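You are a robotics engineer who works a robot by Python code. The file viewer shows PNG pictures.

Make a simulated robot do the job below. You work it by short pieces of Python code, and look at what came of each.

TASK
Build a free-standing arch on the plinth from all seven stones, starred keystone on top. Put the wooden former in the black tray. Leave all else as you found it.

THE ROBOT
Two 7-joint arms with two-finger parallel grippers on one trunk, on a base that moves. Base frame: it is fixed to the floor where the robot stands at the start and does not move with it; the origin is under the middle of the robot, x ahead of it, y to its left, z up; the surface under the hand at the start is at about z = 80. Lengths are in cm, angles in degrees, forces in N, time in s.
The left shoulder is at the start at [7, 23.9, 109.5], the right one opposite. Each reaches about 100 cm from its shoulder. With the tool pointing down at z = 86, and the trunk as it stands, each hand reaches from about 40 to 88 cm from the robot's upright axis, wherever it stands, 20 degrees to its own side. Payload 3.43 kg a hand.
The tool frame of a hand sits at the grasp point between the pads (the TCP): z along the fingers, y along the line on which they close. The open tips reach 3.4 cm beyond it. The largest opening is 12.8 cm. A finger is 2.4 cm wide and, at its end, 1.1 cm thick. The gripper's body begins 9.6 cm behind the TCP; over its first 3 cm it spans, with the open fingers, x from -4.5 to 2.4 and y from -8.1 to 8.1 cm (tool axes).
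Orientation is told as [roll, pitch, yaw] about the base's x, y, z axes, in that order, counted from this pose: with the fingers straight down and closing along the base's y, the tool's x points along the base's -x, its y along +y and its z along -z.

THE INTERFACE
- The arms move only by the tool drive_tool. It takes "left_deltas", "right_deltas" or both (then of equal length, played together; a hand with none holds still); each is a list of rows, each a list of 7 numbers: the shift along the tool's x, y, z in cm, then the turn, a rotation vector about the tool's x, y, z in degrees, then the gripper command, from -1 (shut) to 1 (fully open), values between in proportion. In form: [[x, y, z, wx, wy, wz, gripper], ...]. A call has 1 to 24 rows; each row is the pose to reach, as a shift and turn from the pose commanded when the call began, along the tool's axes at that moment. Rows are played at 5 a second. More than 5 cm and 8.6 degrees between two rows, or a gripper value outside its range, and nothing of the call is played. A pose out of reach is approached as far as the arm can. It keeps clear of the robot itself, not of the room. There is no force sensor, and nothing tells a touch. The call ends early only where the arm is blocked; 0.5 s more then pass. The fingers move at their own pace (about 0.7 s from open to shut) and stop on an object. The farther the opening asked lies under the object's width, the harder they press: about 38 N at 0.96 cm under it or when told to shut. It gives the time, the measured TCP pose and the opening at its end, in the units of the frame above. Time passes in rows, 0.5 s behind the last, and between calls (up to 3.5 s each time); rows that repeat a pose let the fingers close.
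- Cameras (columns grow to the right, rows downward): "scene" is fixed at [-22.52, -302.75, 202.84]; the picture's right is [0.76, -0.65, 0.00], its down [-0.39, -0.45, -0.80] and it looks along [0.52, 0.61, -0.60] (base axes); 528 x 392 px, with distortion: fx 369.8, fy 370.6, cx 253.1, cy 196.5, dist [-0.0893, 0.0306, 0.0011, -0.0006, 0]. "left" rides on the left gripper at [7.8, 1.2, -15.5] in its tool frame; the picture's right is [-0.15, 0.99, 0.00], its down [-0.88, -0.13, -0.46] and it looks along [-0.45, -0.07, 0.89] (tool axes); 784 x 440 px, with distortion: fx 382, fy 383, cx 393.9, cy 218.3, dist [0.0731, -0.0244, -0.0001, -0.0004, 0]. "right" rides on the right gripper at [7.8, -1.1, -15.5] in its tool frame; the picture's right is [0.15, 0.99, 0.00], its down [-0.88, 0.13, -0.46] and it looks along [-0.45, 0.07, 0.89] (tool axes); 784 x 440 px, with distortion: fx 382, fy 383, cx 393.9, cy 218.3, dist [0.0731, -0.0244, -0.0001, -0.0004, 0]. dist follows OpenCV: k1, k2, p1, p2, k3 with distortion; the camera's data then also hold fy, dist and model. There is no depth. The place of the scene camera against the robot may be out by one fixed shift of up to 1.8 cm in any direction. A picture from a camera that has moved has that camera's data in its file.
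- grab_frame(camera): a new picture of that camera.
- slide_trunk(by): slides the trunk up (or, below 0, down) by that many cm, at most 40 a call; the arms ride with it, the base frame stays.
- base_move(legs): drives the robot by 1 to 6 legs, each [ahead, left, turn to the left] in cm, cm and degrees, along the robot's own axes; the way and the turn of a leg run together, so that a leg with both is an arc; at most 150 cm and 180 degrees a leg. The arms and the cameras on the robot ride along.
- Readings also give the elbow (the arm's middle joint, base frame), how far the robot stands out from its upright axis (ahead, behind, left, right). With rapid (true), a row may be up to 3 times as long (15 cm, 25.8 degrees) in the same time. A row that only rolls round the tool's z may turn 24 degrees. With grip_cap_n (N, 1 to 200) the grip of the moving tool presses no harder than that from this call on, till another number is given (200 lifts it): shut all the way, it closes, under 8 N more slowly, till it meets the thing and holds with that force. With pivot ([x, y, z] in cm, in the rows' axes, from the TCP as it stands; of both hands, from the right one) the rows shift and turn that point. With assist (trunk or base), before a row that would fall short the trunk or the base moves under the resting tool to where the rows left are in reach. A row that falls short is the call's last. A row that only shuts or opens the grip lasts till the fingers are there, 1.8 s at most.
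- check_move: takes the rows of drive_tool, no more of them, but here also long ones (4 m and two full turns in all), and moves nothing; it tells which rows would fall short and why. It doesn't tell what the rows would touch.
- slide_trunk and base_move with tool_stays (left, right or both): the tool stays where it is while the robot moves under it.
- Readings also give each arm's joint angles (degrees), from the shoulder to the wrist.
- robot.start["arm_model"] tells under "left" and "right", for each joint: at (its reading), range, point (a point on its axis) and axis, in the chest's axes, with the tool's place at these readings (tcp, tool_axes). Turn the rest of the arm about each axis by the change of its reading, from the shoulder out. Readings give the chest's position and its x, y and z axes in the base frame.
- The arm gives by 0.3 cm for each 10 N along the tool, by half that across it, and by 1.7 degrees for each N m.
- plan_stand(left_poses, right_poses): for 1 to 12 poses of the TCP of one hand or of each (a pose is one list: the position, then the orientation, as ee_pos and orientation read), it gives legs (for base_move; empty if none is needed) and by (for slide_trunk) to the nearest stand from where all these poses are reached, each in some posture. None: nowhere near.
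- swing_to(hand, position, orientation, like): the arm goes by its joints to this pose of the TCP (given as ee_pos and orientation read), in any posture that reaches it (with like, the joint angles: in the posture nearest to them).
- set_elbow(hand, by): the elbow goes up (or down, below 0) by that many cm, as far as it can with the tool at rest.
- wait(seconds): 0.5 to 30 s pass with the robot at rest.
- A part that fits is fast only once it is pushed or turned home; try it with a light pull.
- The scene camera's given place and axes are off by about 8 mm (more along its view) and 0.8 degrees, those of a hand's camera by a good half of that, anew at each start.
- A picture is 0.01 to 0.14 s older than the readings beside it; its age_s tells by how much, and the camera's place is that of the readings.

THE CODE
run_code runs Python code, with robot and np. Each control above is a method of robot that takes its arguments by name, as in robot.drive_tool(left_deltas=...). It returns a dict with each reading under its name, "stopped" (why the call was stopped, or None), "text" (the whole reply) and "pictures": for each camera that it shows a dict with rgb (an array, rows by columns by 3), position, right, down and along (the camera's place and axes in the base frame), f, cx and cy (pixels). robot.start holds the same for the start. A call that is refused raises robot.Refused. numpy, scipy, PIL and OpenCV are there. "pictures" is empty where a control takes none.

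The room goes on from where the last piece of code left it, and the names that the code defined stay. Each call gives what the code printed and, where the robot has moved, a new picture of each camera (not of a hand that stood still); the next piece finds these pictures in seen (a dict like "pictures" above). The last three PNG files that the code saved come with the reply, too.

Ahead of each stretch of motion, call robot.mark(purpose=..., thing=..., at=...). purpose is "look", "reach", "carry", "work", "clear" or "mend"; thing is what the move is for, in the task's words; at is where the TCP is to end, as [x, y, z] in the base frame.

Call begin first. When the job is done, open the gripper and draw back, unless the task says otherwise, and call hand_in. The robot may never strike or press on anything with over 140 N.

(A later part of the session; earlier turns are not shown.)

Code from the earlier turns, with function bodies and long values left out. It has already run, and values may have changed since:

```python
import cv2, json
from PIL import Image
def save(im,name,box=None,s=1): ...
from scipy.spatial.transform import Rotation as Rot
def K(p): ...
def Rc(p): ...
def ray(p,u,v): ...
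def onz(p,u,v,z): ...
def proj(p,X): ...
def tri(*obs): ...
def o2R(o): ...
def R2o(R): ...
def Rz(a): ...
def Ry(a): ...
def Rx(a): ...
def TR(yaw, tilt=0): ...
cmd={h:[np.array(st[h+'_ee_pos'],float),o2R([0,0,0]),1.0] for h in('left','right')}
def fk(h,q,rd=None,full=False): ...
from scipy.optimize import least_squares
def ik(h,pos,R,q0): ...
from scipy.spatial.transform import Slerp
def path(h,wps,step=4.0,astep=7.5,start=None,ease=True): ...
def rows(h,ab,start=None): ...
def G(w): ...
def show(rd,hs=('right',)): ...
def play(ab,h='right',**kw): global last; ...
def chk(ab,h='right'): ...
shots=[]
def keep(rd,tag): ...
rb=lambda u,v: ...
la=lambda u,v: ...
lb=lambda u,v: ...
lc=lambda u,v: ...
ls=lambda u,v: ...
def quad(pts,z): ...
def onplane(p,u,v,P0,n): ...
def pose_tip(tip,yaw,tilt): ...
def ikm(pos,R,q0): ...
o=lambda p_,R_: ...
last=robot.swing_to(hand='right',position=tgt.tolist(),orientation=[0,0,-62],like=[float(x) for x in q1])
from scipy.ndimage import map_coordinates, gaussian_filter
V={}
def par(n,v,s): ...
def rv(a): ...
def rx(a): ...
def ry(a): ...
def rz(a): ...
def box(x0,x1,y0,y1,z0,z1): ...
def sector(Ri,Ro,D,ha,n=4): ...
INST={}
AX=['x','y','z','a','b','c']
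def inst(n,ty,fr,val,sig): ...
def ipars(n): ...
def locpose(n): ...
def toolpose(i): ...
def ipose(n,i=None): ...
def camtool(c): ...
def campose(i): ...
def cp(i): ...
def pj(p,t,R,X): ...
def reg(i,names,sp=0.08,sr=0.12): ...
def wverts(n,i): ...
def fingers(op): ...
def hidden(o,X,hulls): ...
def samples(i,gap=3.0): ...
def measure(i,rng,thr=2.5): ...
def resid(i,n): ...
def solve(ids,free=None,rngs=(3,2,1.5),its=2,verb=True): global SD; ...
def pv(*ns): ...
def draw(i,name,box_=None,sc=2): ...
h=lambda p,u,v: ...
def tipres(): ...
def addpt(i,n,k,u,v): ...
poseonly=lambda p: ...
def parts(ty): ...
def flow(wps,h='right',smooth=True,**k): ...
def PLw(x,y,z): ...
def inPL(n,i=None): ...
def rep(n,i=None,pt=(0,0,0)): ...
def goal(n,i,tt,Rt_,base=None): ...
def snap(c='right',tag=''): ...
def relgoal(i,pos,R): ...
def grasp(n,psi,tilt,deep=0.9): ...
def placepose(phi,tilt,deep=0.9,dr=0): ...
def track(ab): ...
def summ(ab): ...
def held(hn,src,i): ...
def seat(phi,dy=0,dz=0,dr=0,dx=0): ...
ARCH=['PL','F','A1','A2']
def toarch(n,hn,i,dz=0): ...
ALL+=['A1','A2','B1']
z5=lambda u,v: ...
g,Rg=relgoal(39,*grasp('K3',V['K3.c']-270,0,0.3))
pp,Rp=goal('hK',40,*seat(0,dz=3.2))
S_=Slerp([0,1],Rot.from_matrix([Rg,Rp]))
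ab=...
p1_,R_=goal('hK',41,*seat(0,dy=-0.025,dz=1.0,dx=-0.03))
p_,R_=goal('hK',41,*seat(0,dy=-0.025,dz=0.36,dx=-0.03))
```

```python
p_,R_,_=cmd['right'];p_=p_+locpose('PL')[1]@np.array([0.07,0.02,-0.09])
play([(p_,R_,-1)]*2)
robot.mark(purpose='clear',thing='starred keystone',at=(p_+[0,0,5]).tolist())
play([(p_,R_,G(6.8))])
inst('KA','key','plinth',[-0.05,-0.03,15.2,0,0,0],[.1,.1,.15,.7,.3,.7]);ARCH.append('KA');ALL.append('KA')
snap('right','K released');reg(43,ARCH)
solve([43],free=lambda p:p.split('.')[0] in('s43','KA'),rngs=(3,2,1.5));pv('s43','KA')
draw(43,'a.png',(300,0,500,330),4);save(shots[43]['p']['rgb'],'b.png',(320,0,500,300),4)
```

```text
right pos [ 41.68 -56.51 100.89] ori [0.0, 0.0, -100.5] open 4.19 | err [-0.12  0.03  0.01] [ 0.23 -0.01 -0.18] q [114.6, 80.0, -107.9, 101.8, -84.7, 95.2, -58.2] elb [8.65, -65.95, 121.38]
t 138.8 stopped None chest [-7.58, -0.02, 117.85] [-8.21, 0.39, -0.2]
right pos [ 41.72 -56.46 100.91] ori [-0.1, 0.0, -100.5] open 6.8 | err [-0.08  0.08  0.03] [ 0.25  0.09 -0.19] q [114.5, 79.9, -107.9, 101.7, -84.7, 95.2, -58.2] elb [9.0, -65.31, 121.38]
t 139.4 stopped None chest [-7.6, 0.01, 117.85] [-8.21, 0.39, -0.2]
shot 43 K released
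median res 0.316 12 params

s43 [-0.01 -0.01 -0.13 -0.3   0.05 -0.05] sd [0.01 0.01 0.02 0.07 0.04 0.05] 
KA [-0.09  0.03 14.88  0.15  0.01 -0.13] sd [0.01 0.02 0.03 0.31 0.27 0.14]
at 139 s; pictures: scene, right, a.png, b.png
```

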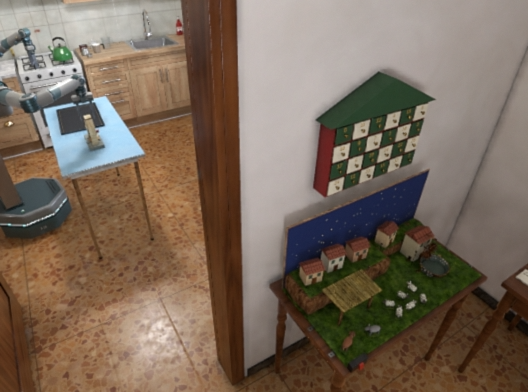

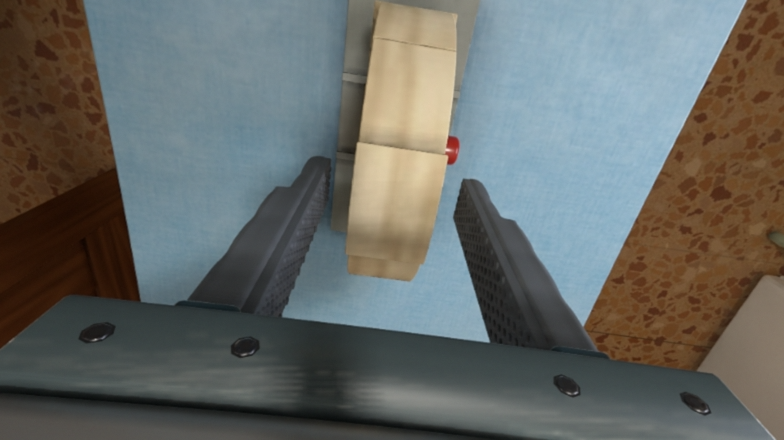

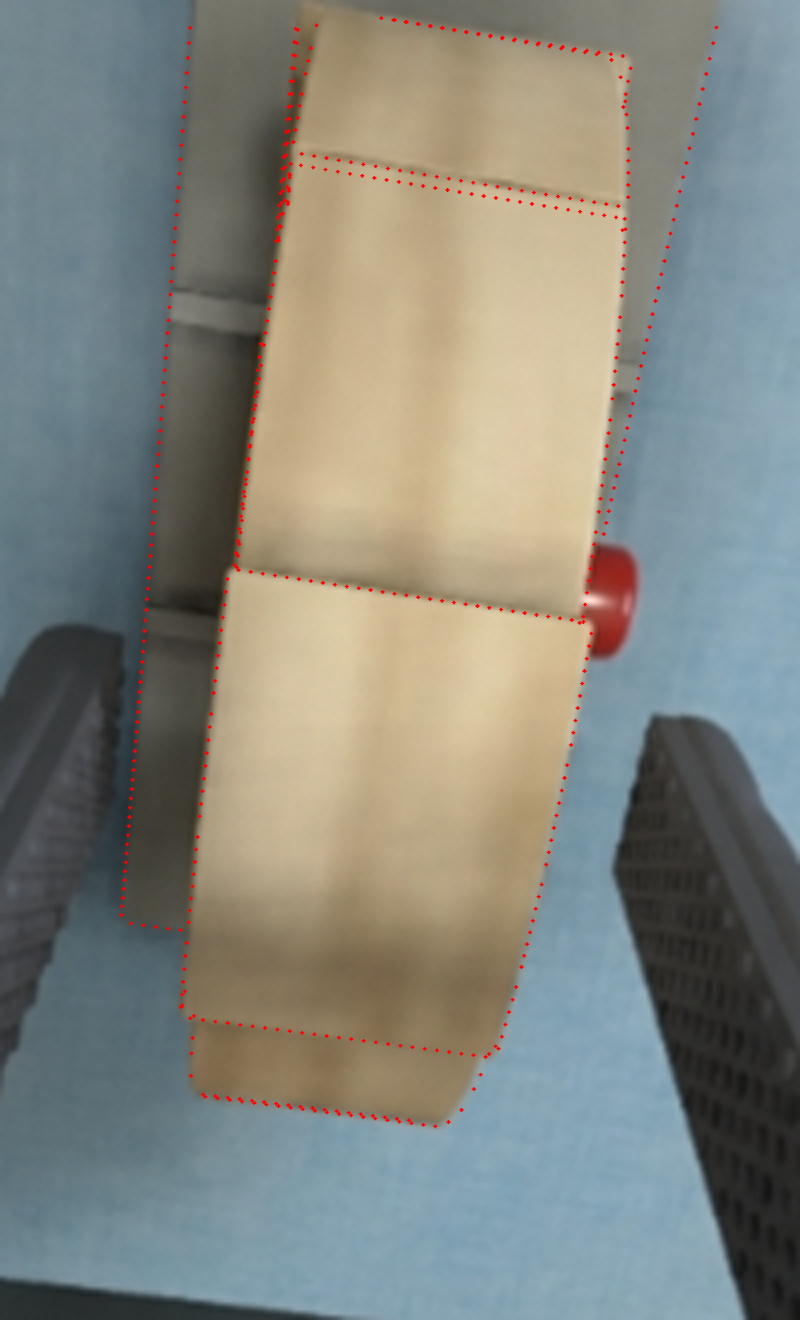

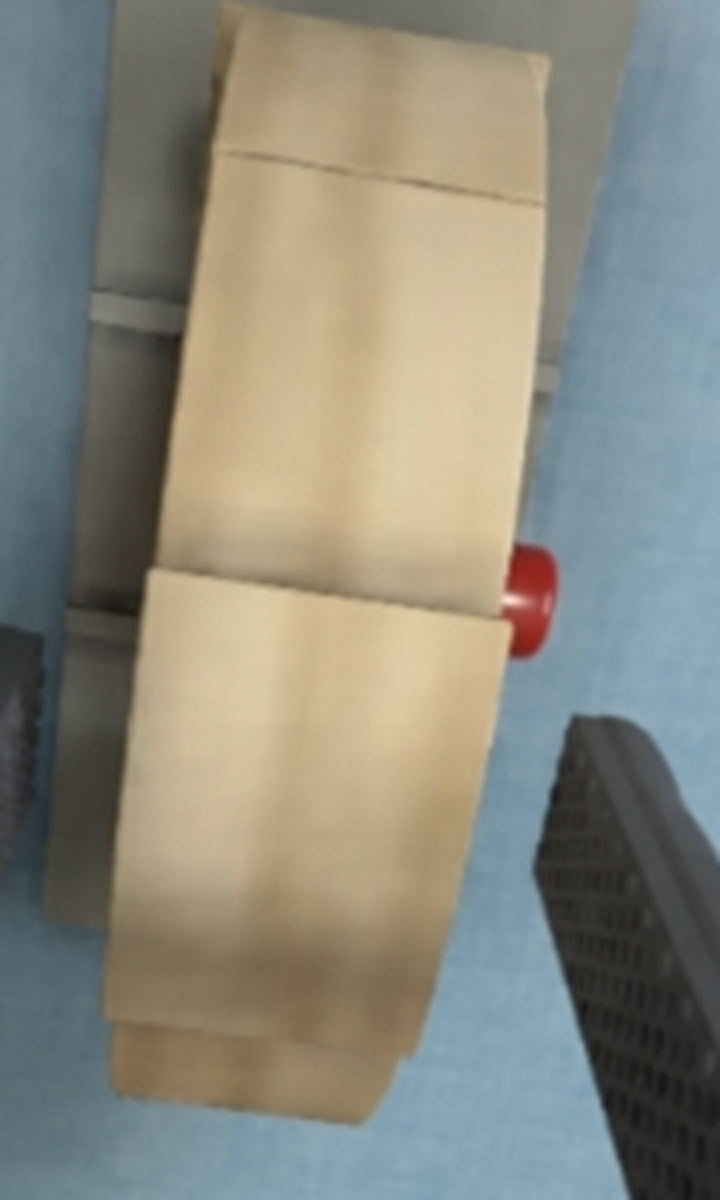

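```python
from scipy.ndimage import label, binary_fill_holes, binary_dilation
def knobsil(i):
    im=shots[i]['p']['rgb'].astype(float);m=(im[...,0]>1.9*im[...,1]+8)&(im[...,0]>1.9*im[...,2]+8)&(np.abs(im[...,1]-im[...,2])<14)
    u=proj(cp(i),PLw(4.9,0,5.3))[0];yy,xx=np.mgrid[:440,:784];m&=np.hypot(xx-u[0],yy-u[1])<38
    lb_,n=label(m);k=np.argmax(np.bincount(lb_.ravel())[1:])+1;return binary_fill_holes(lb_==k)
obs=[]
for i in(9,14,25,26,27,23):
    m=knobsil(i);ys,xs=np.nonzero(m);hull=cv2.convexHull(np.c_[xs,ys].astype(np.int32))[:,0].astype(float);obs.append((i,hull));print(i,xs.min(),xs.max(),ys.min(),ys.max())
def kpts(x,i=None):
    y0,z0,rk,x1,x0=x;th=np.linspace(0,2*np.pi,48,endpoint=False)
    return np.array([PLw(xx,y0+rr*np.cos(t),z0+rr*np.sin(t)) for xx,rr in((x0,rk),(x1-0.25,rk),(x1,rk-0.3)) for t in th])
angs=np.radians([-75,-60,-40,-20,0,20,40,60,80,95]) + np.radians(6);Dv=np.c_[np.cos(angs),np.sin(angs)]
def fk_(x): return np.concatenate([(proj(cp(i),kpts(x))@Dv.T).max(0)-((h_@Dv.T).max(0)+0.4) for i,h_ in obs])
so=least_squares(fk_,[0,5.3,1.3,5.6,4.4],loss='soft_l1');print(so.x,np.abs(so.fun).mean());KN=so.x
for i,nm in((14,'a.png'),(23,'b.png')):
    u=proj(cp(i),PLw(4.5,0,5.3))[0].astype(int);bx=(u[0]-40,max(0,u[1]-30),min(784,u[0]+30),u[1]+30);im=cv2.resize(shots[i]['p']['rgb'][bx[1]:bx[3],bx[0]:bx[2]],None,fx=10,fy=10,interpolation=cv2.INTER_CUBIC)
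    for q_ in proj(cp(i),kpts(KN)): cv2.circle(im,tuple(((q_-bx[:2]+.5)*10).astype(int).tolist()),1,(0,255,0),-1)
    Image.fromarray(im).save(nm)
def knobpose(d,psi,tilt,dz=0,back=1.8):
    R=TR(psi,tilt);return PLw(KN[3]-0.75+d,KN[0],KN[1]+dz)-R[:,2]*back,R
p_,R_,_=cmd['right'];c=V['PL.c']
for psi,tilt in((c,-25),(c,-20),(c-180,25),(c-180,20)):
    k0=knobpose(0,psi,tilt);k1=knobpose(3,psi,tilt,6);k2=knobpose(8,psi,tilt)
    ab=path('right',[(p_+[0,0,5],R_,0),(PLw(14,0,25),k0[1],0),(*k1,0),(*k0,0)]);print(psi,tilt);summ(ab);ab+=path('right',[(*k2,0)],start=ab[-1]);summ(ab);chk(ab)
```

```text
9 415 443 258 285
14 453 483 13 46
25 437 466 101 129
26 442 471 105 135
27 444 472 105 136
23 742 768 360 372
[ 0.01  5.58 -0.68  4.48  4.73] 0.6434471526666875
-10.12745783296937 -25
n 21 end q [  90.   61. -103.   67.  -78.  103. -164.] maxerr 3.11 elbow end [ 23. -59. 117.] lowest [ 23. -59. 117.]
n 23 end q [  82.   49.  -86.   45.  -90.  109. -172.] maxerr 3.11 elbow end [ 29. -54. 114.] lowest [ 29. -54. 114.]
right hand would fall short: row 15, 16, 23 (row 15: joint 6, 7 at its end (1 is at the shoulder); short by 1.3 cm and 8.0 degrees; another posture of the arm reaches the last pose; with assist the robot looks for a place from which the rows are in reach)
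-10.12745783296937 -20
n 21 end q [  89.   64.  -98.   73.  -81.  100. -161.] maxerr 1.81 elbow end [ 21. -61. 117.] lowest [ 21. -61. 117.]
n 23 end q [  83.   51.  -86.   49.  -90.  105. -172.] maxerr 1.81 elbow end [ 28. -55. 114.] lowest [ 28. -55. 114.]
right hand would fall short: row 15 (row 15: joint 6, 7 at its end (1 is at the shoulder); short by 0.7 cm and 4.0 degrees; another posture of the arm reaches the last pose; with assist the robot looks for a place from which the rows are in reach)
-190.12745783296936 25
n 21 end q [ 112.   52. -147.   67.  -55.   86.    9.] maxerr 0.17 elbow end [ 26. -56. 126.] lowest [  9. -65. 122.]
n 23 end q [  98.   40. -141.   35.  -49.   96.   -5.] maxerr 0.17 elbow end [ 33. -50. 120.] lowest [ 33. -50. 120.]
every row is in reach
-190.12745783296936 20
n 21 end q [  98.   63. -114.   73.  -75.   94.   18.] maxerr 0.0 elbow end [ 21. -60. 120.] lowest [ 21. -60. 120.]
n 23 end q [  93.   49. -113.   46.  -72.   97.    5.] maxerr 0.0 elbow end [ 29. -54. 118.] lowest [ 29. -54. 118.]
every row is in reach
at 139 s; pictures: scene, a.png, b.png
```

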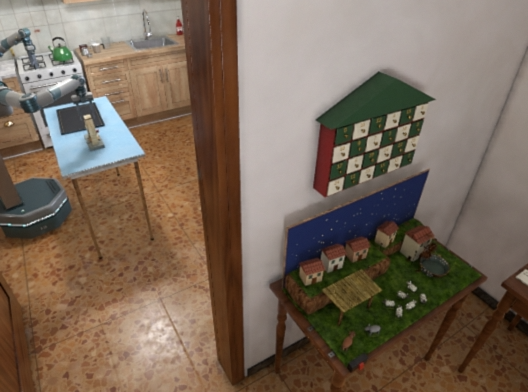

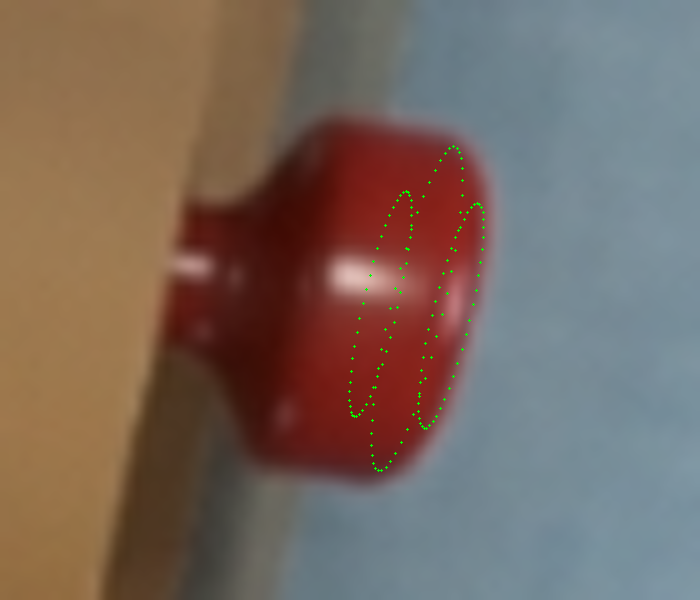

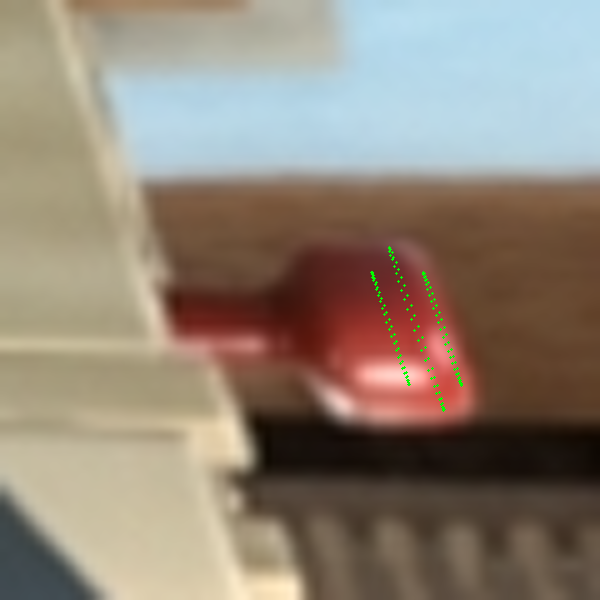

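```python
obs=obs[:5]
def fk_(x):
    o=[(proj(cp(i),kpts(x))@Dv.T).max(0)-((h_@Dv.T).max(0)+0.7) for i,h_ in obs]
    u=proj(cp(23),PLw(4.5,0,5.3))[0].astype(int);b0=np.array([u[0]-40,u[1]-30]);U=proj(cp(23),kpts(x))
    o.append([U[:,1].min()-(b0[1]+238/10-.5),U[:,1].max()-(b0[1]+424/10-.5),U[:,0].max()-(b0[0]+478/10-.5)])
    for i,uv in((14,(255,470)),):
        u=proj(cp(i),PLw(4.5,0,5.3))[0].astype(int);b0=np.array([u[0]-40,max(0,u[1]-30)]);o.append([proj(cp(i),PLw(x[4],-x[2],x[1]))[0,0]-(b0[0]+uv[0]/10-.5)])
    return np.concatenate(o)
so=least_squares(fk_,[0,5.5,1.1,4.8,3.7],bounds=([-1,4,.7,4,3],[1,7,1.6,6,4.3]),loss='soft_l1');print(so.x,np.abs(so.fun).mean());KN=so.x
for i,nm in((14,'a.png'),(23,'b.png')):
    u=proj(cp(i),PLw(4.5,0,5.3))[0].astype(int);bx=(u[0]-40,max(0,u[1]-30),min(784,u[0]+30),u[1]+30);im=cv2.resize(shots[i]['p']['rgb'][bx[1]:bx[3],bx[0]:bx[2]],None,fx=10,fy=10,interpolation=cv2.INTER_CUBIC)
    for q_ in proj(cp(i),kpts(KN)): cv2.circle(im,tuple(((q_-bx[:2]+.5)*10).astype(int).tolist()),1,(0,255,0),-1)
    Image.fromarray(im).save(nm)
def knobpose(d,psi,tilt,dz=0,back=1.8):
    R=TR(psi,tilt);return PLw((KN[3]+KN[4])/2+d,KN[0],KN[1]+dz)-R[:,2]*back,R
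for off in([0,0,0],[0,0,6],[0,-15,6],[0,-22,6]):
  for psi,tilt in((c,-25),(c-180,22)):
    for d,dz in((4,8),(0,0),(8,0)):
        p_,R_=knobpose(d,psi,tilt,dz);q,e=ikm(p_-off,R_,np.array([100,60,-100,70,-80,95,-160 if tilt<0 else 15]));print(off,round(psi),tilt,d,q.round(0),round(e,2))
```

```text
[0.01 5.61 1.   4.74 3.6 ] 0.3025010299486979
[0, 0, 0] -10 -25 4 [ 102.   53. -114.   54.  -71.  107. -171.] 0.01
[0, 0, 0] -10 -25 0 [  93.   59. -109.   66.  -75.  101. -165.] 0.01
[0, 0, 0] -10 -25 8 [  83.   49.  -87.   45.  -90.  108. -172.] 1.92
[0, 0, 0] -190 22 4 [ 105.   54. -118.   58.  -70.  103.   11.] 0.0
[0, 0, 0] -190 22 0 [  96.   61. -111.   70.  -75.   97.   17.] 0.0
[0, 0, 0] -190 22 8 [  91.   46. -111.   40.  -73.  100.    2.] 0.0
[0, 0, 6] -10 -25 4 [  94.   53. -109.   53.  -74.  103. -171.] 0.01
[0, 0, 6] -10 -25 0 [  85.   58. -104.   63.  -78.   97. -166.] 0.01
[0, 0, 6] -10 -25 8 [  78.   48.  -87.   44.  -90.  103. -172.] 2.44
[0, 0, 6] -190 22 4 [  97.   55. -113.   58.  -73.   99.   11.] 0.0
[0, 0, 6] -190 22 0 [  87.   60. -107.   67.  -77.   93.   15.] 0.0
[0, 0, 6] -190 22 8 [  84.   44. -107.   35.  -75.   97.   -0.] 0.0
[0, -15, 6] -10 -25 4 [  96.   50. -110.   74.  -68.   98. -148.] 0.0
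[0, -15, 6] -10 -25 0 [  86.   54. -105.   82.  -74.   92. -144.] 0.0
[0, -15, 6] -10 -25 8 [  85.   43. -105.   58.  -73.   96. -156.] 0.0
[0, -15, 6] -190 22 4 [  98.   51. -112.   78.  -69.   95.   33.] 0.0
[0, -15, 6] -190 22 0 [  87.   55. -106.   85.  -76.   89.   38.] 0.0
[0, -15, 6] -190 22 8 [  87.   45. -108.   63.  -73.   92.   26.] 0.0
[0, -22, 6] -10 -25 4 [  96.   46. -109.   80.  -66.   95. -139.] 0.0
[0, -22, 6] -10 -25 0 [  86.   50. -105.   87.  -73.   90. -135.] 0.0
[0, -22, 6] -10 -25 8 [  86.   40. -105.   65.  -71.   94. -147.] 0.0
[0, -22, 6] -190 22 4 [  98.   47. -110.   83.  -68.   92.   42.] 0.0
[0, -22, 6] -190 22 0 [  87.   51. -105.   90.  -75.   87.   47.] 0.0
[0, -22, 6] -190 22 8 [  88.   42. -107.   69.  -72.   90.   35.] 0.0
at 139 s; pictures: a.png, b.png
```

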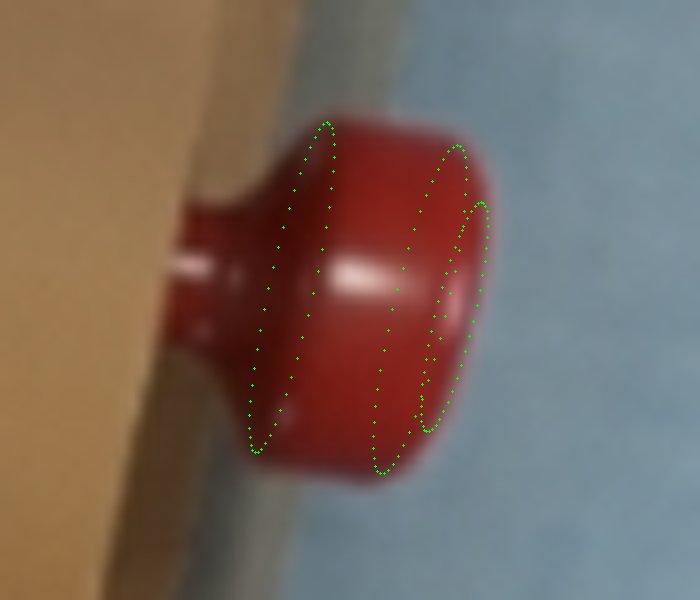

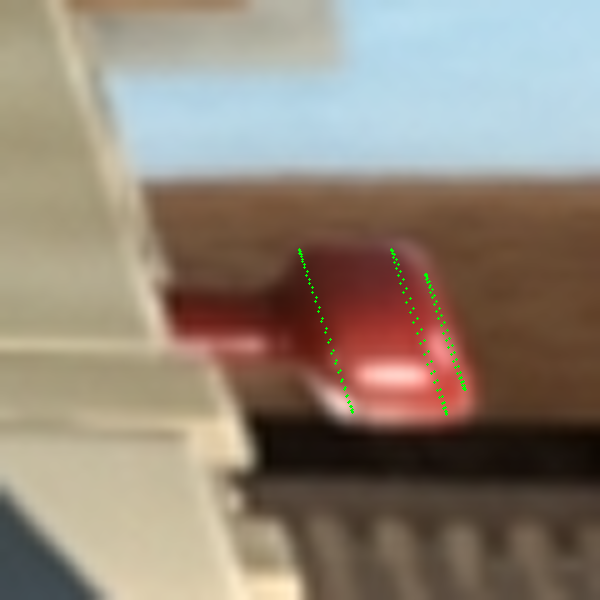

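```python
p_,R_,_=cmd['right']
robot.mark(purpose='clear',thing='starred keystone',at=(p_+[0,0,6]).tolist())
play(flow([(p_+[0,0,6],R_,G(6.8),2)]))
kp,kR=knobpose(0,c,-25)
robot.mark(purpose='reach',thing='knob of the wooden former',at=kp.tolist())
last=robot.base_move(legs=[[0,-15,0]],tool_stays='right');print(last['text']);show(last)
snap('right','after base');reg(44,ARCH,0.15,0.2)
solve([44],free=lambda p:p.startswith('s44.'),rngs=(5,3,2));pv('s44')
draw(44,'a.png',(250,0,550,330),3)
```

```text
right pos [ 41.61 -56.61 106.9 ] ori [-0.1, 0.0, -100.5] open 6.8 | err [-0.19 -0.07  0.02] [ 0.25  0.09 -0.19] q [118.1, 78.6, -103.5, 99.3, -82.3, 103.0, -58.5] elb [9.72, -65.39, 122.82]
t 140.9 stopped None chest [-7.6, -0.0, 117.85] [-8.21, 0.39, -0.2]
time: 144.6
left_ee_pos: [36.85, 27.8, 115.73]
left_orientation: [0.1, 0.1, 0.0]
left_opening: 12.8
left_joint angles: [113.5, 71.9, -82.3, 115.3, -69.4, 113.4, -131.8]
left_elbow: [14.12, 48.58, 125.27]
right_ee_pos: [41.44, -56.76, 106.91]
right_orientation: [-0.1, -0.1, -100.6]
right_opening: 6.8
right_joint angles: [117.1, 69.2, -103.4, 114.6, -76.5, 97.0, -34.5]
right_elbow: [15.26, -77.87, 125.91]
trunk travel left (down, up): [-66.2, 27.8]
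robot x, y, heading: [-8.01, -15.3, -0.0]
stands out: [56.5, 29.9, 71.3, 70.6]
chest position: [-7.72, -15.15, 118.15]
chest axes: [[1.0, -0.0026, -0.0029], [0.0026, 1.0, -0.0003], [0.0029, 0.0003, 1.0]]
right pos [ 41.44 -56.76 106.91] ori [-0.1, -0.1, -100.6] open 6.8 | err [-0.36 -0.22  0.03] [ 0.15  0.11 -0.29] q [117.1, 69.2, -103.4, 114.6, -76.5, 97.0, -34.5] elb [15.26, -77.87, 125.91]
t 144.6 stopped None chest [-7.72, -15.15, 118.15] [-8.01, -15.3, -0.0]
shot 44 after base
median res 0.403 6 params

s44 [-0.05  0.14 -0.21 -0.33  0.01  0.02] sd [0.01 0.01 0.02 0.06 0.04 0.05]
at 145 s; pictures: scene, right, left, a.png
```

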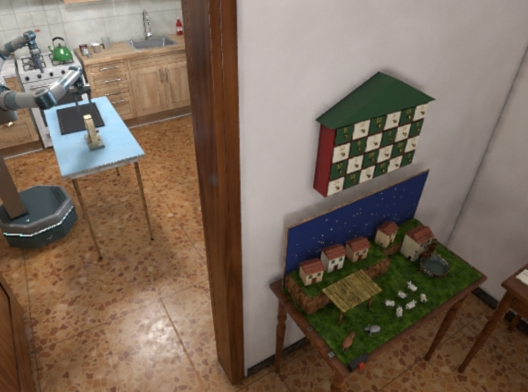

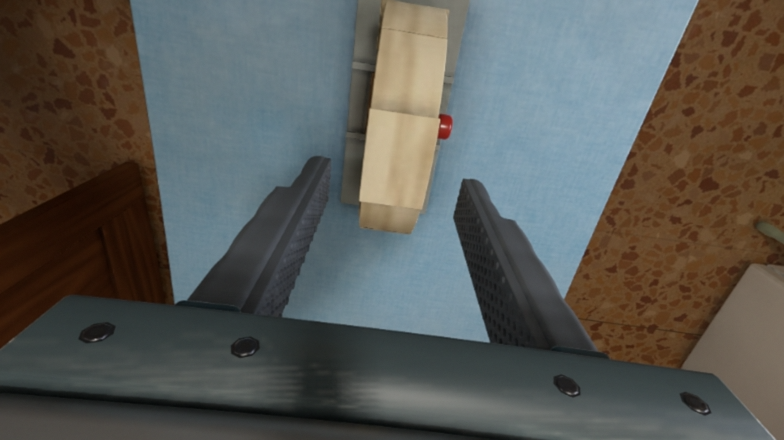

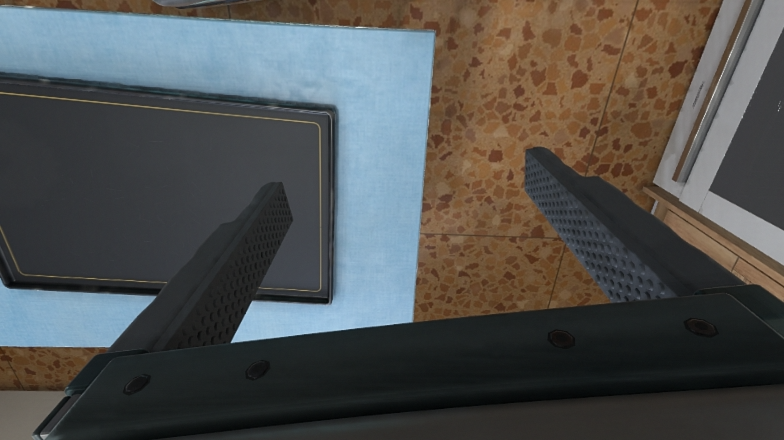

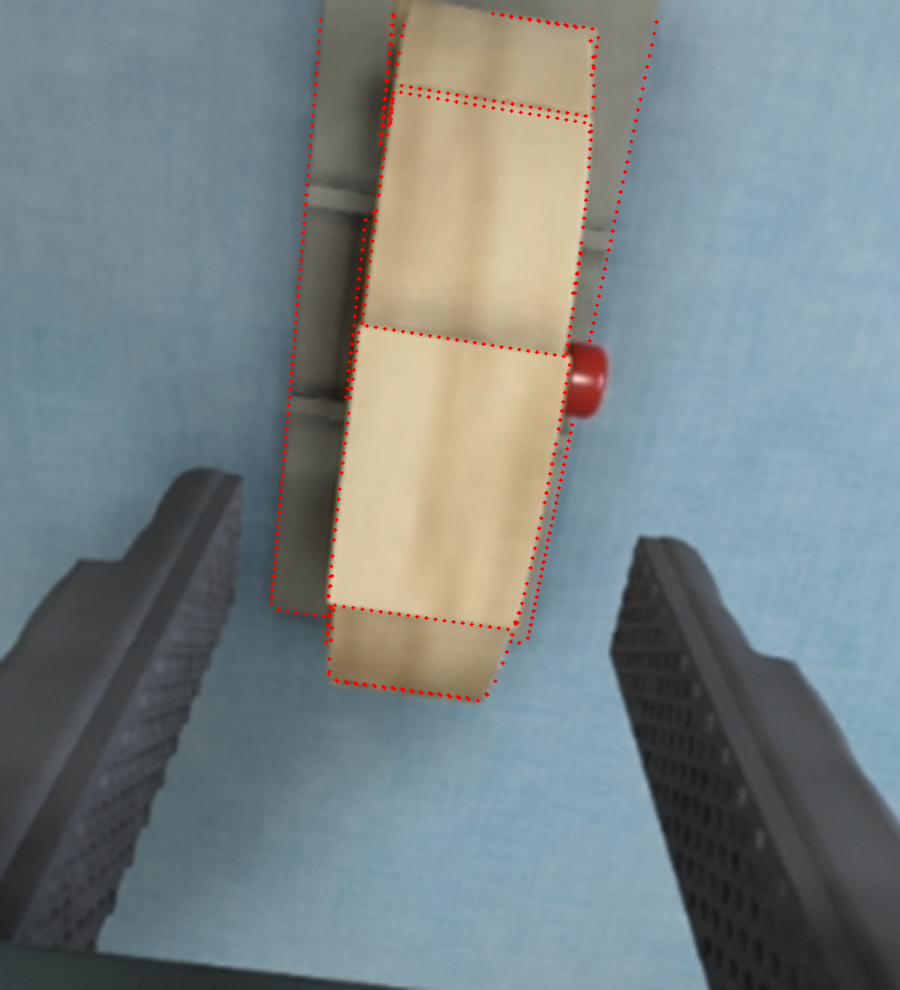

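```python
cmd['right']=[np.array([41.55,-56.68,106.88]),o2R([-0.05,-0.05,-100.5]),G(6.8)]
c=V['PL.c'];kp,kR=knobpose(0,c,-25);pre=kp-kR[:,2]*5.5
ab=flow([(PLw(9.5,0,24.3),TR(-55,-10),G(6),3),(PLw(10,0,18),kR,G(5),3),(pre,kR,G(4.6),2)]);summ(ab)
chk(ab+path('right',[(kp,kR,0),(*knobpose(8,c,-25),0),(*knobpose(8,c,-25,6),0)],start=ab[-1]))
for p_,R_,g_ in ab[::2]:
    t0,R0_=locpose('PL');X=np.vstack(fingers((g_+1)*6.4))@R_.T+p_;X=(X-t0)@R0_;lo=X[X[:,2]<18.5];print((lo[:,0].min().round(1) if len(lo) else None),end=' ')
```

```text
n 20 end q [  95.   53. -102.   79.  -71.  103. -144.] maxerr 0.0 elbow end [ 27. -71. 120.] lowest [ 27. -71. 120.]
every row is in reach
None None None None None 8.2 6.5 7.0 5.9 4.6
at 145 s; pictures: scene
```

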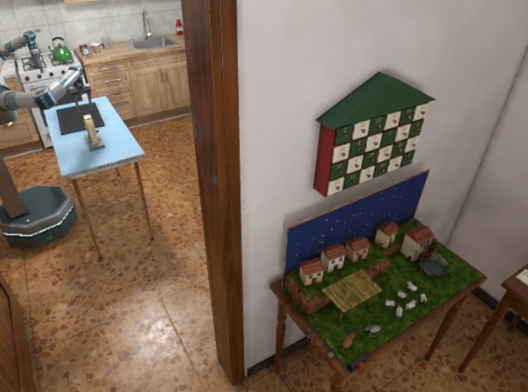

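```python
play(ab)
snap('right','before knob');reg(45,ARCH,0.15,0.2)
solve([45],free=lambda p:p.startswith('s45.'),rngs=(6,4,3,2));pv('s45')
draw(45,'a.png',(200,0,620,300),3);save(shots[45]['p']['rgb'],'b.png',(230,0,590,240),4)
```

```text
right pos [ 49.02 -58.22  94.69] ori [0.0, 25.3, -10.2] open 4.7 | err [ 0.08 -0.33  0.1 ] [ 0.05  0.3  -0.07] q [95.0, 53.4, -101.4, 80.0, -70.8, 103.4, -143.0] elb [26.95, -71.55, 120.16]
t 149.0 stopped None chest [-7.62, -15.17, 118.25] [-8.01, -15.29, 0.1]
shot 45 before knob
median res 0.62 6 params

s45 [-0.02 -0.04 -0.13 -0.07  0.2  -0.03] sd [0.   0.   0.01 0.03 0.02 0.02]
at 149 s; pictures: scene, right, a.png, b.png
```

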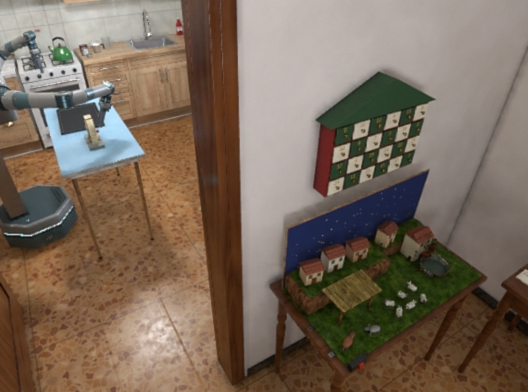

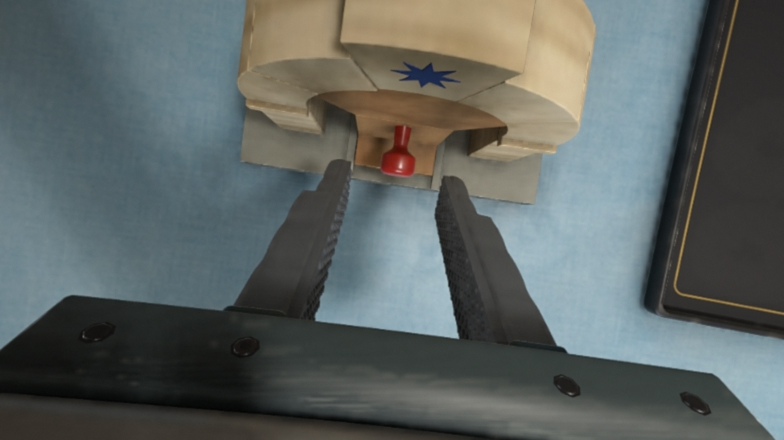

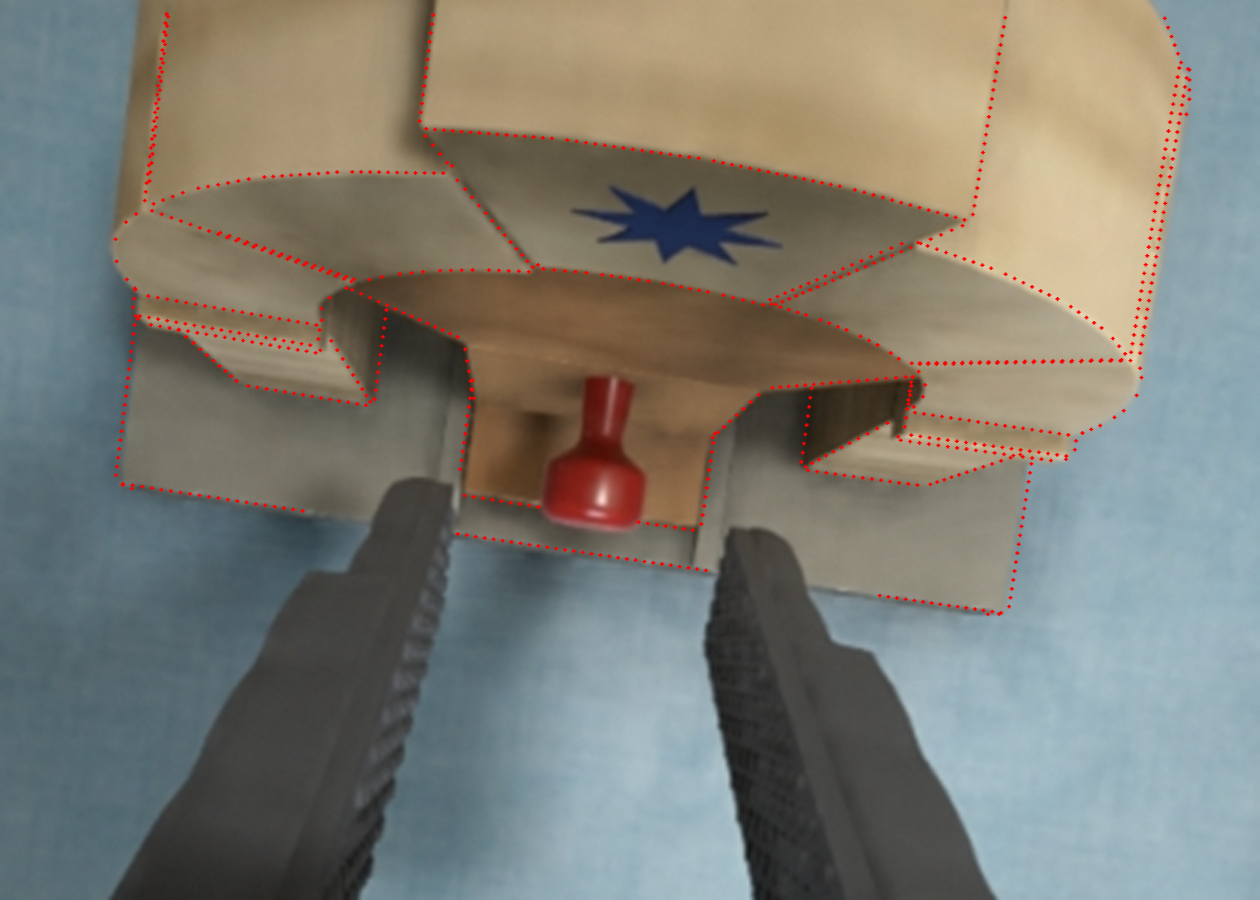

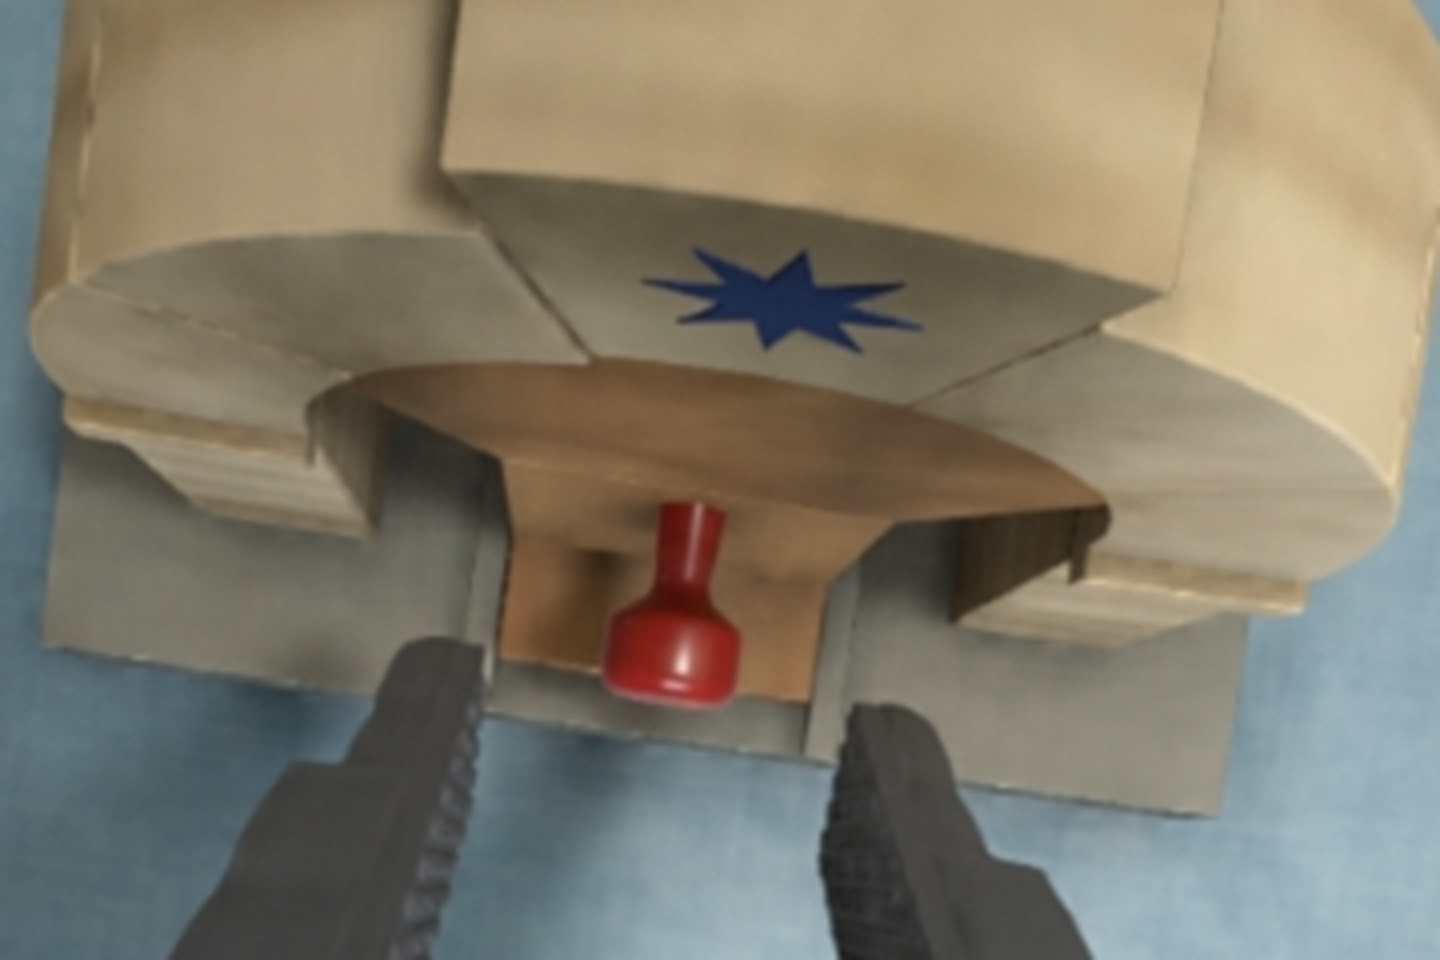

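```python
def clone(n,m,sig):
    inst(m,INST[n]['ty'],INST[n]['fr'],[V[n+'.'+k] for k in AX],sig)
for n in('C1','C2'): clone(n,n+'s',[.1,.1,.1,.7,.3,.5])
inst('KA','key','plinth',[-0.08,0,15.1,0,0,0],[.1,.1,.2,.7,.3,.7])
ARCH=['PL','F','A1','A2','B1','B2','C1s','C2s','KA']
for i in(43,44,45): shots[i]['inst']=list(ARCH)
solve(range(46),rngs=(3,2,1.5));pv('right','PL','F','A1','A2','B1','B2','C1s','C2s','KA','s45');pv('H','S','Ri','Ro','Rk','Rf','zf','f0','f1','fw','fh')
def toolPL(i):
    tp,tR=toolpose(i);t0,R0_=locpose('PL');k=tp+tR[:,2]*1.8
    print('grip point in plinth',R0_.T@(k-t0),'rot err',np.degrees(Rot.from_matrix(R0_.T@tR@TR(0,-25).T).as_rotvec()));return R0_.T@(k-t0)
toolPL(45)
def toolgoal(i,pos,R):
    tp,tR=toolpose(i);c_=shots[i]['cmd'];D=R@tR.T;return pos+D@(c_[0]-tp),D@c_[1]
c=V['PL.c'];kp,kR=toolgoal(45,*knobpose(0,c,-25))
play(flow([(kp-kR[:,2]*1.5,kR,G(4.0),1.4),(kp,kR,G(3.4),0.6)]))
snap('right','at knob');reg(46,ARCH,0.15,0.2)
solve([46],free=lambda p:p.startswith('s46.'),rngs=(6,4,3,2,1.5));pv('s46');toolPL(46);print(KN)
draw(46,'a.png',(100,0,720,300),2.5);save(shots[46]['p']['rgb'],'b.png',(300,110,500,260),7)
```

```text
median res 0.216 447 params

right [-0.04  0.05 -0.05  0.31  0.21 -0.44] sd [0.02 0.01 0.03 0.03 0.03 0.03] 
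PL [ 41.8  -56.62  82.37   0.     0.   -10.12] sd [0.02 0.02 0.03 0.   0.   0.03] 
F [-0.01  0.    0.    0.    0.   -0.18] sd [0.01 0.01 0.   0.   0.   0.04] 
A1 [-0.05  7.14  7.99  0.    0.    0.65] sd [0.01 0.01 0.01 0.   0.   0.09] 
A2 [ 0.02 -7.15  7.95  0.    0.   -0.05] sd [0.01 0.01 0.02 0.   0.   0.13] 
B1 [ -0.07   6.79  10.19 -71.87  -0.01   0.15] sd [0.01 0.02 0.01 0.04 0.04 0.09] 
B2 [ 0.05 -6.74 10.2  71.97 -0.01 -0.25] sd [0.01 0.02 0.01 0.04 0.05 0.12] 
C1s [ -0.07   4.16  13.62 -35.51   0.2   -0.48] sd [0.01 0.02 0.03 0.29 0.13 0.13] 
C2s [ 0.01 -4.19 13.64 34.95  0.03  0.3 ] sd [0.02 0.02 0.04 0.29 0.16 0.16] 
KA [-0.1   0.04 14.93  0.05  0.08 -0.23] sd [0.01 0.01 0.03 0.19 0.1  0.08] 
s45 [-0.02 -0.03 -0.05 -0.17  0.19 -0.03] sd [0.03 0.02 0.02 0.06 0.06 0.04] 
H=7.95(0.01) S=7.14(0.01) Ri=5.53(0.02) Ro=8.77(0.01) Rk=9.76(0.02) Rf=5.45(0.02) zf=7.96(0.04) f0=-2.99(0.01) f1=4.03(0.01) fw=6.23(0.02) fh=0.44(0.02) 
grip point in plinth [ 6.57 -0.19 10.54] rot err [-0.05  0.39 -0.  ]
right pos [ 46.61 -57.39  89.8 ] ori [0.1, 24.8, -10.2] open 3.38 | err [ 0.01 -0.12  0.14] [ 0.08  0.18 -0.12] q [92.0, 55.4, -103.8, 85.6, -72.2, 97.0, -140.9] elb [25.66, -72.37, 118.44]
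t 151.3 stopped None chest [-7.62, -15.12, 118.1] [-8.01, -15.29, -0.0]
shot 46 at knob
median res 0.378 6 params

s46 [ 0.07 -0.03 -0.12 -0.01  0.14 -0.07] sd [0.   0.   0.   0.02 0.01 0.02] 
grip point in plinth [4.23 0.13 5.63] rot err [-0.02 -0.07  0.01]
[0.01 5.61 1.   4.74 3.6 ]
at 151 s; pictures: scene, right, a.png, b.png
```

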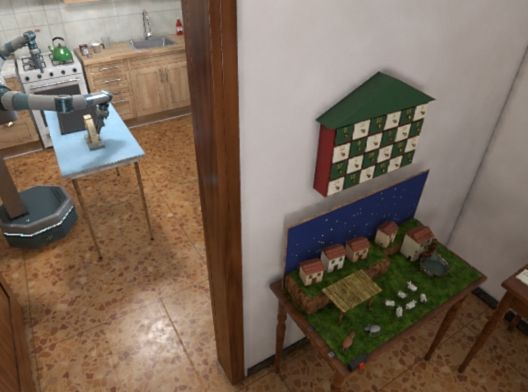

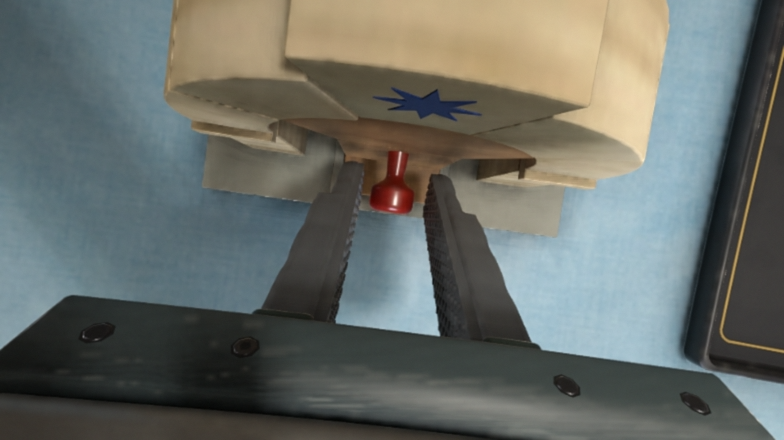

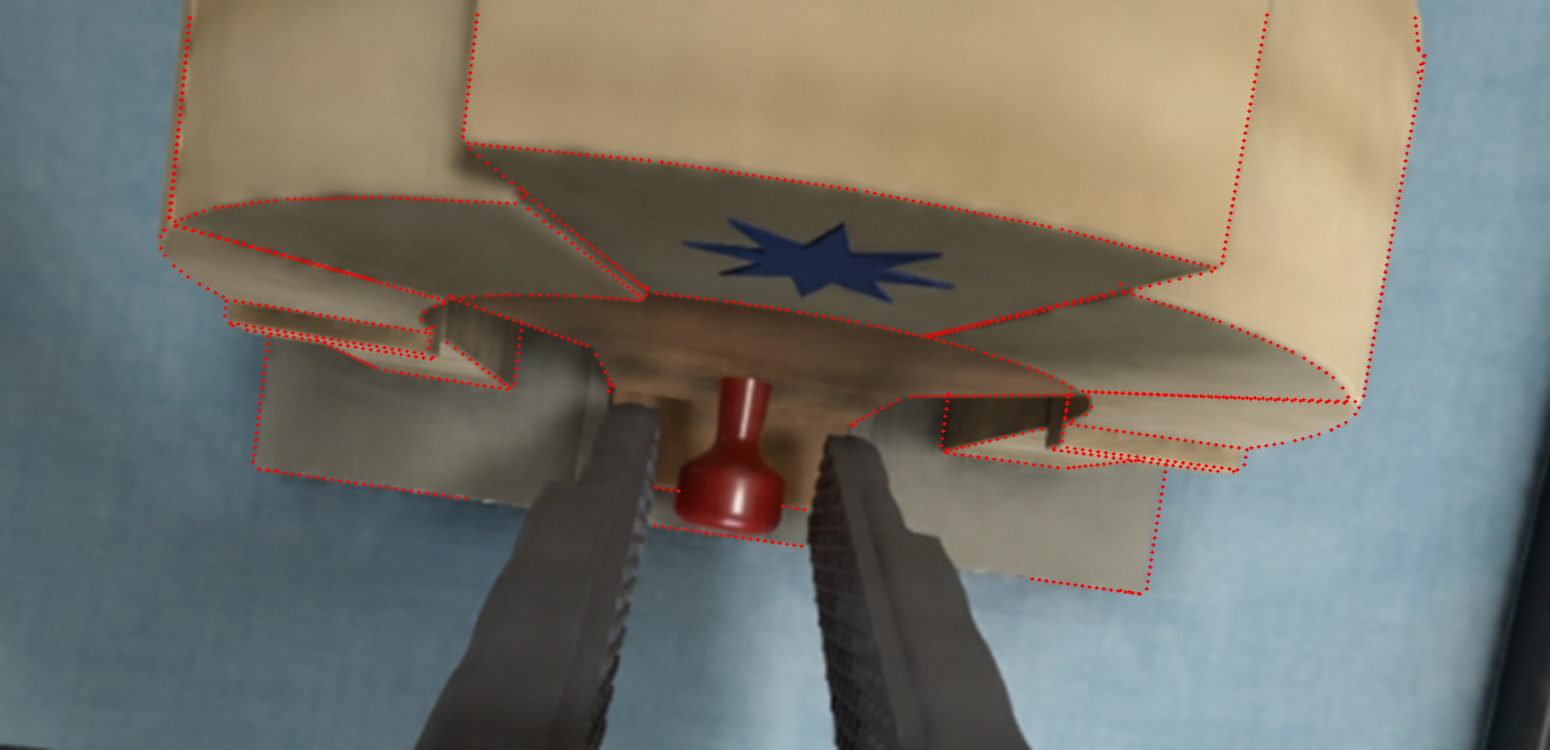

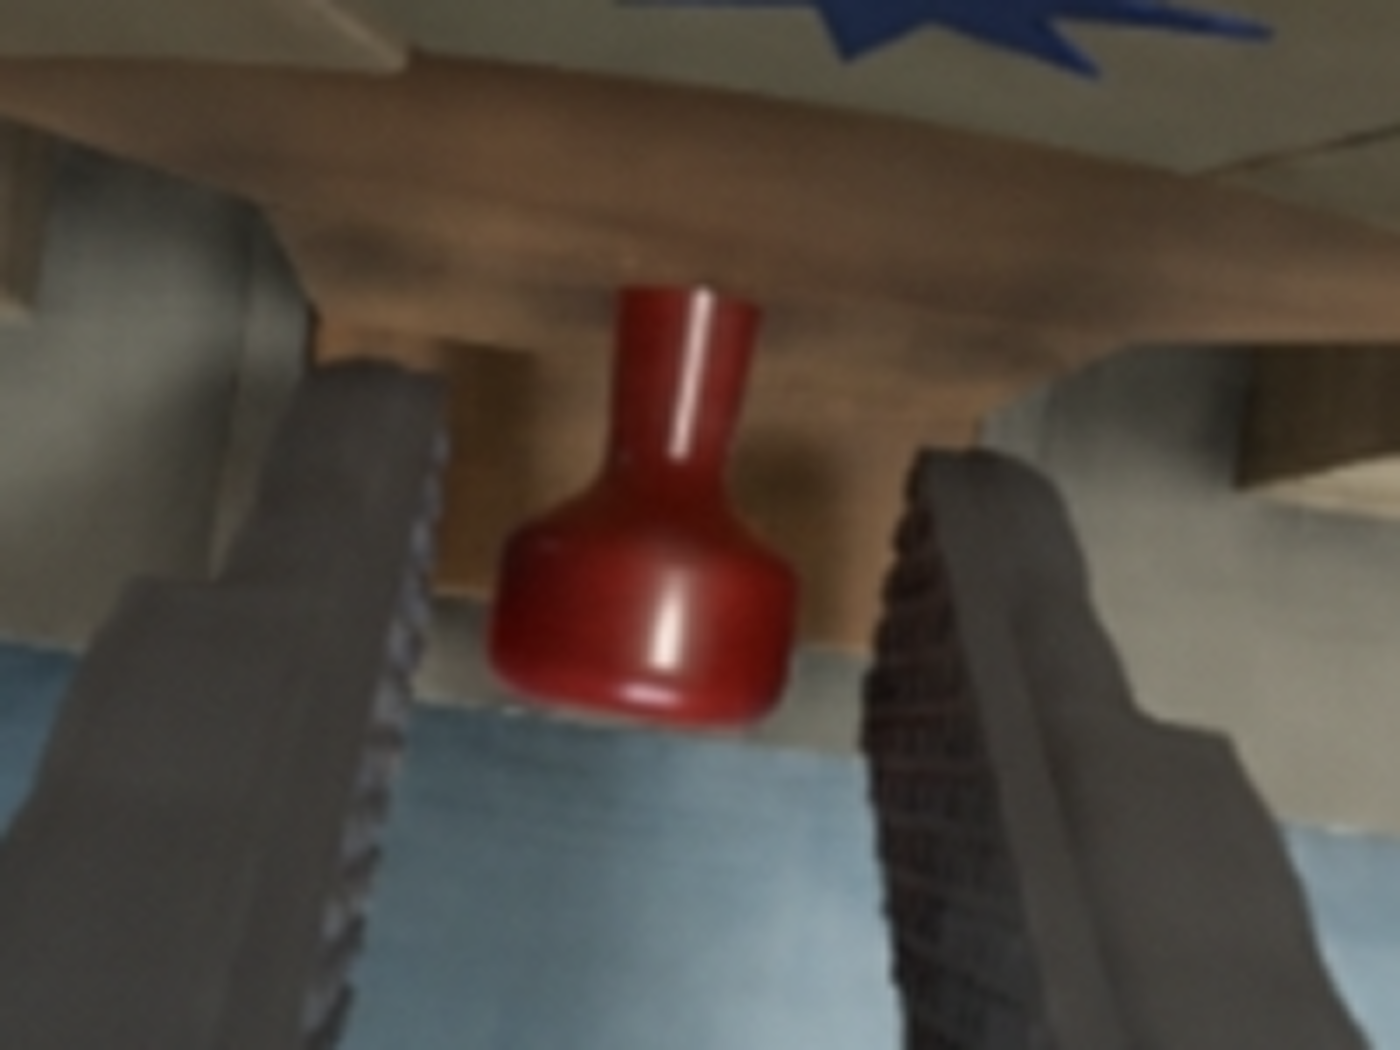

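```python
def knob_y(i):
    im=shots[i]['img'];t,R=camtool('right');pt=dict(shots[i]['p']);pt.update(position=t,right=R[:,0],down=R[:,1],along=R[:,2]);o=[]
    ys=np.linspace(-1.25,1.25,251)
    for x in(-0.15,0.05,0.25):
        U=proj(pt,np.c_[np.full_like(ys,x),ys,np.full_like(ys,1.8)]);f=map_coordinates((im[...,0]-1.6*im[...,1])/(im[...,0]+10),[U[:,1],U[:,0]],order=1)
        th=(np.median(f[80:170])+0)/2;k=np.nonzero(f>th)[0];o.append((ys[k[0]],ys[k[-1]]))
    o=np.array(o);print('knob edges in tool y',o.ravel(),'mid',o.mean().round(3));return o.mean()
dy=knob_y(46)
p_,R_,_=cmd['right'];p_=p_+R_[:,1]*(-0.12)
play([(p_,R_,G(2.6))]*2)
snap('right','knob centred');reg(47,ARCH,0.15,0.2)
solve([47],free=lambda p:p.startswith('s47.'),rngs=(6,4,3,2,1.5));toolPL(47);knob_y(47)
save(shots[47]['p']['rgb'],'b.png',(300,110,500,260),6)
```

```text
knob edges in tool y [-1.21  0.91 -1.22  0.92 -1.2   0.94] mid -0.143
right pos [ 46.59 -57.53  89.77] ori [0.1, 24.9, -10.2] open 2.58 | err [ 0.01 -0.14  0.11] [ 0.09  0.28 -0.12] q [91.9, 55.5, -103.8, 85.4, -72.3, 97.2, -141.1] elb [25.7, -72.75, 118.09]
t 152.1 stopped None chest [-7.62, -15.12, 118.1] [-8.01, -15.29, 0.1]
shot 47 knob centred
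median res 0.353 6 params
grip point in plinth [ 4.23 -0.03  5.64] rot err [-0.03 -0.    0.01]
knob edges in tool y [-1.05  1.09 -1.06  1.17 -1.06  1.17] mid 0.043
at 152 s; pictures: scene, right, b.png
```

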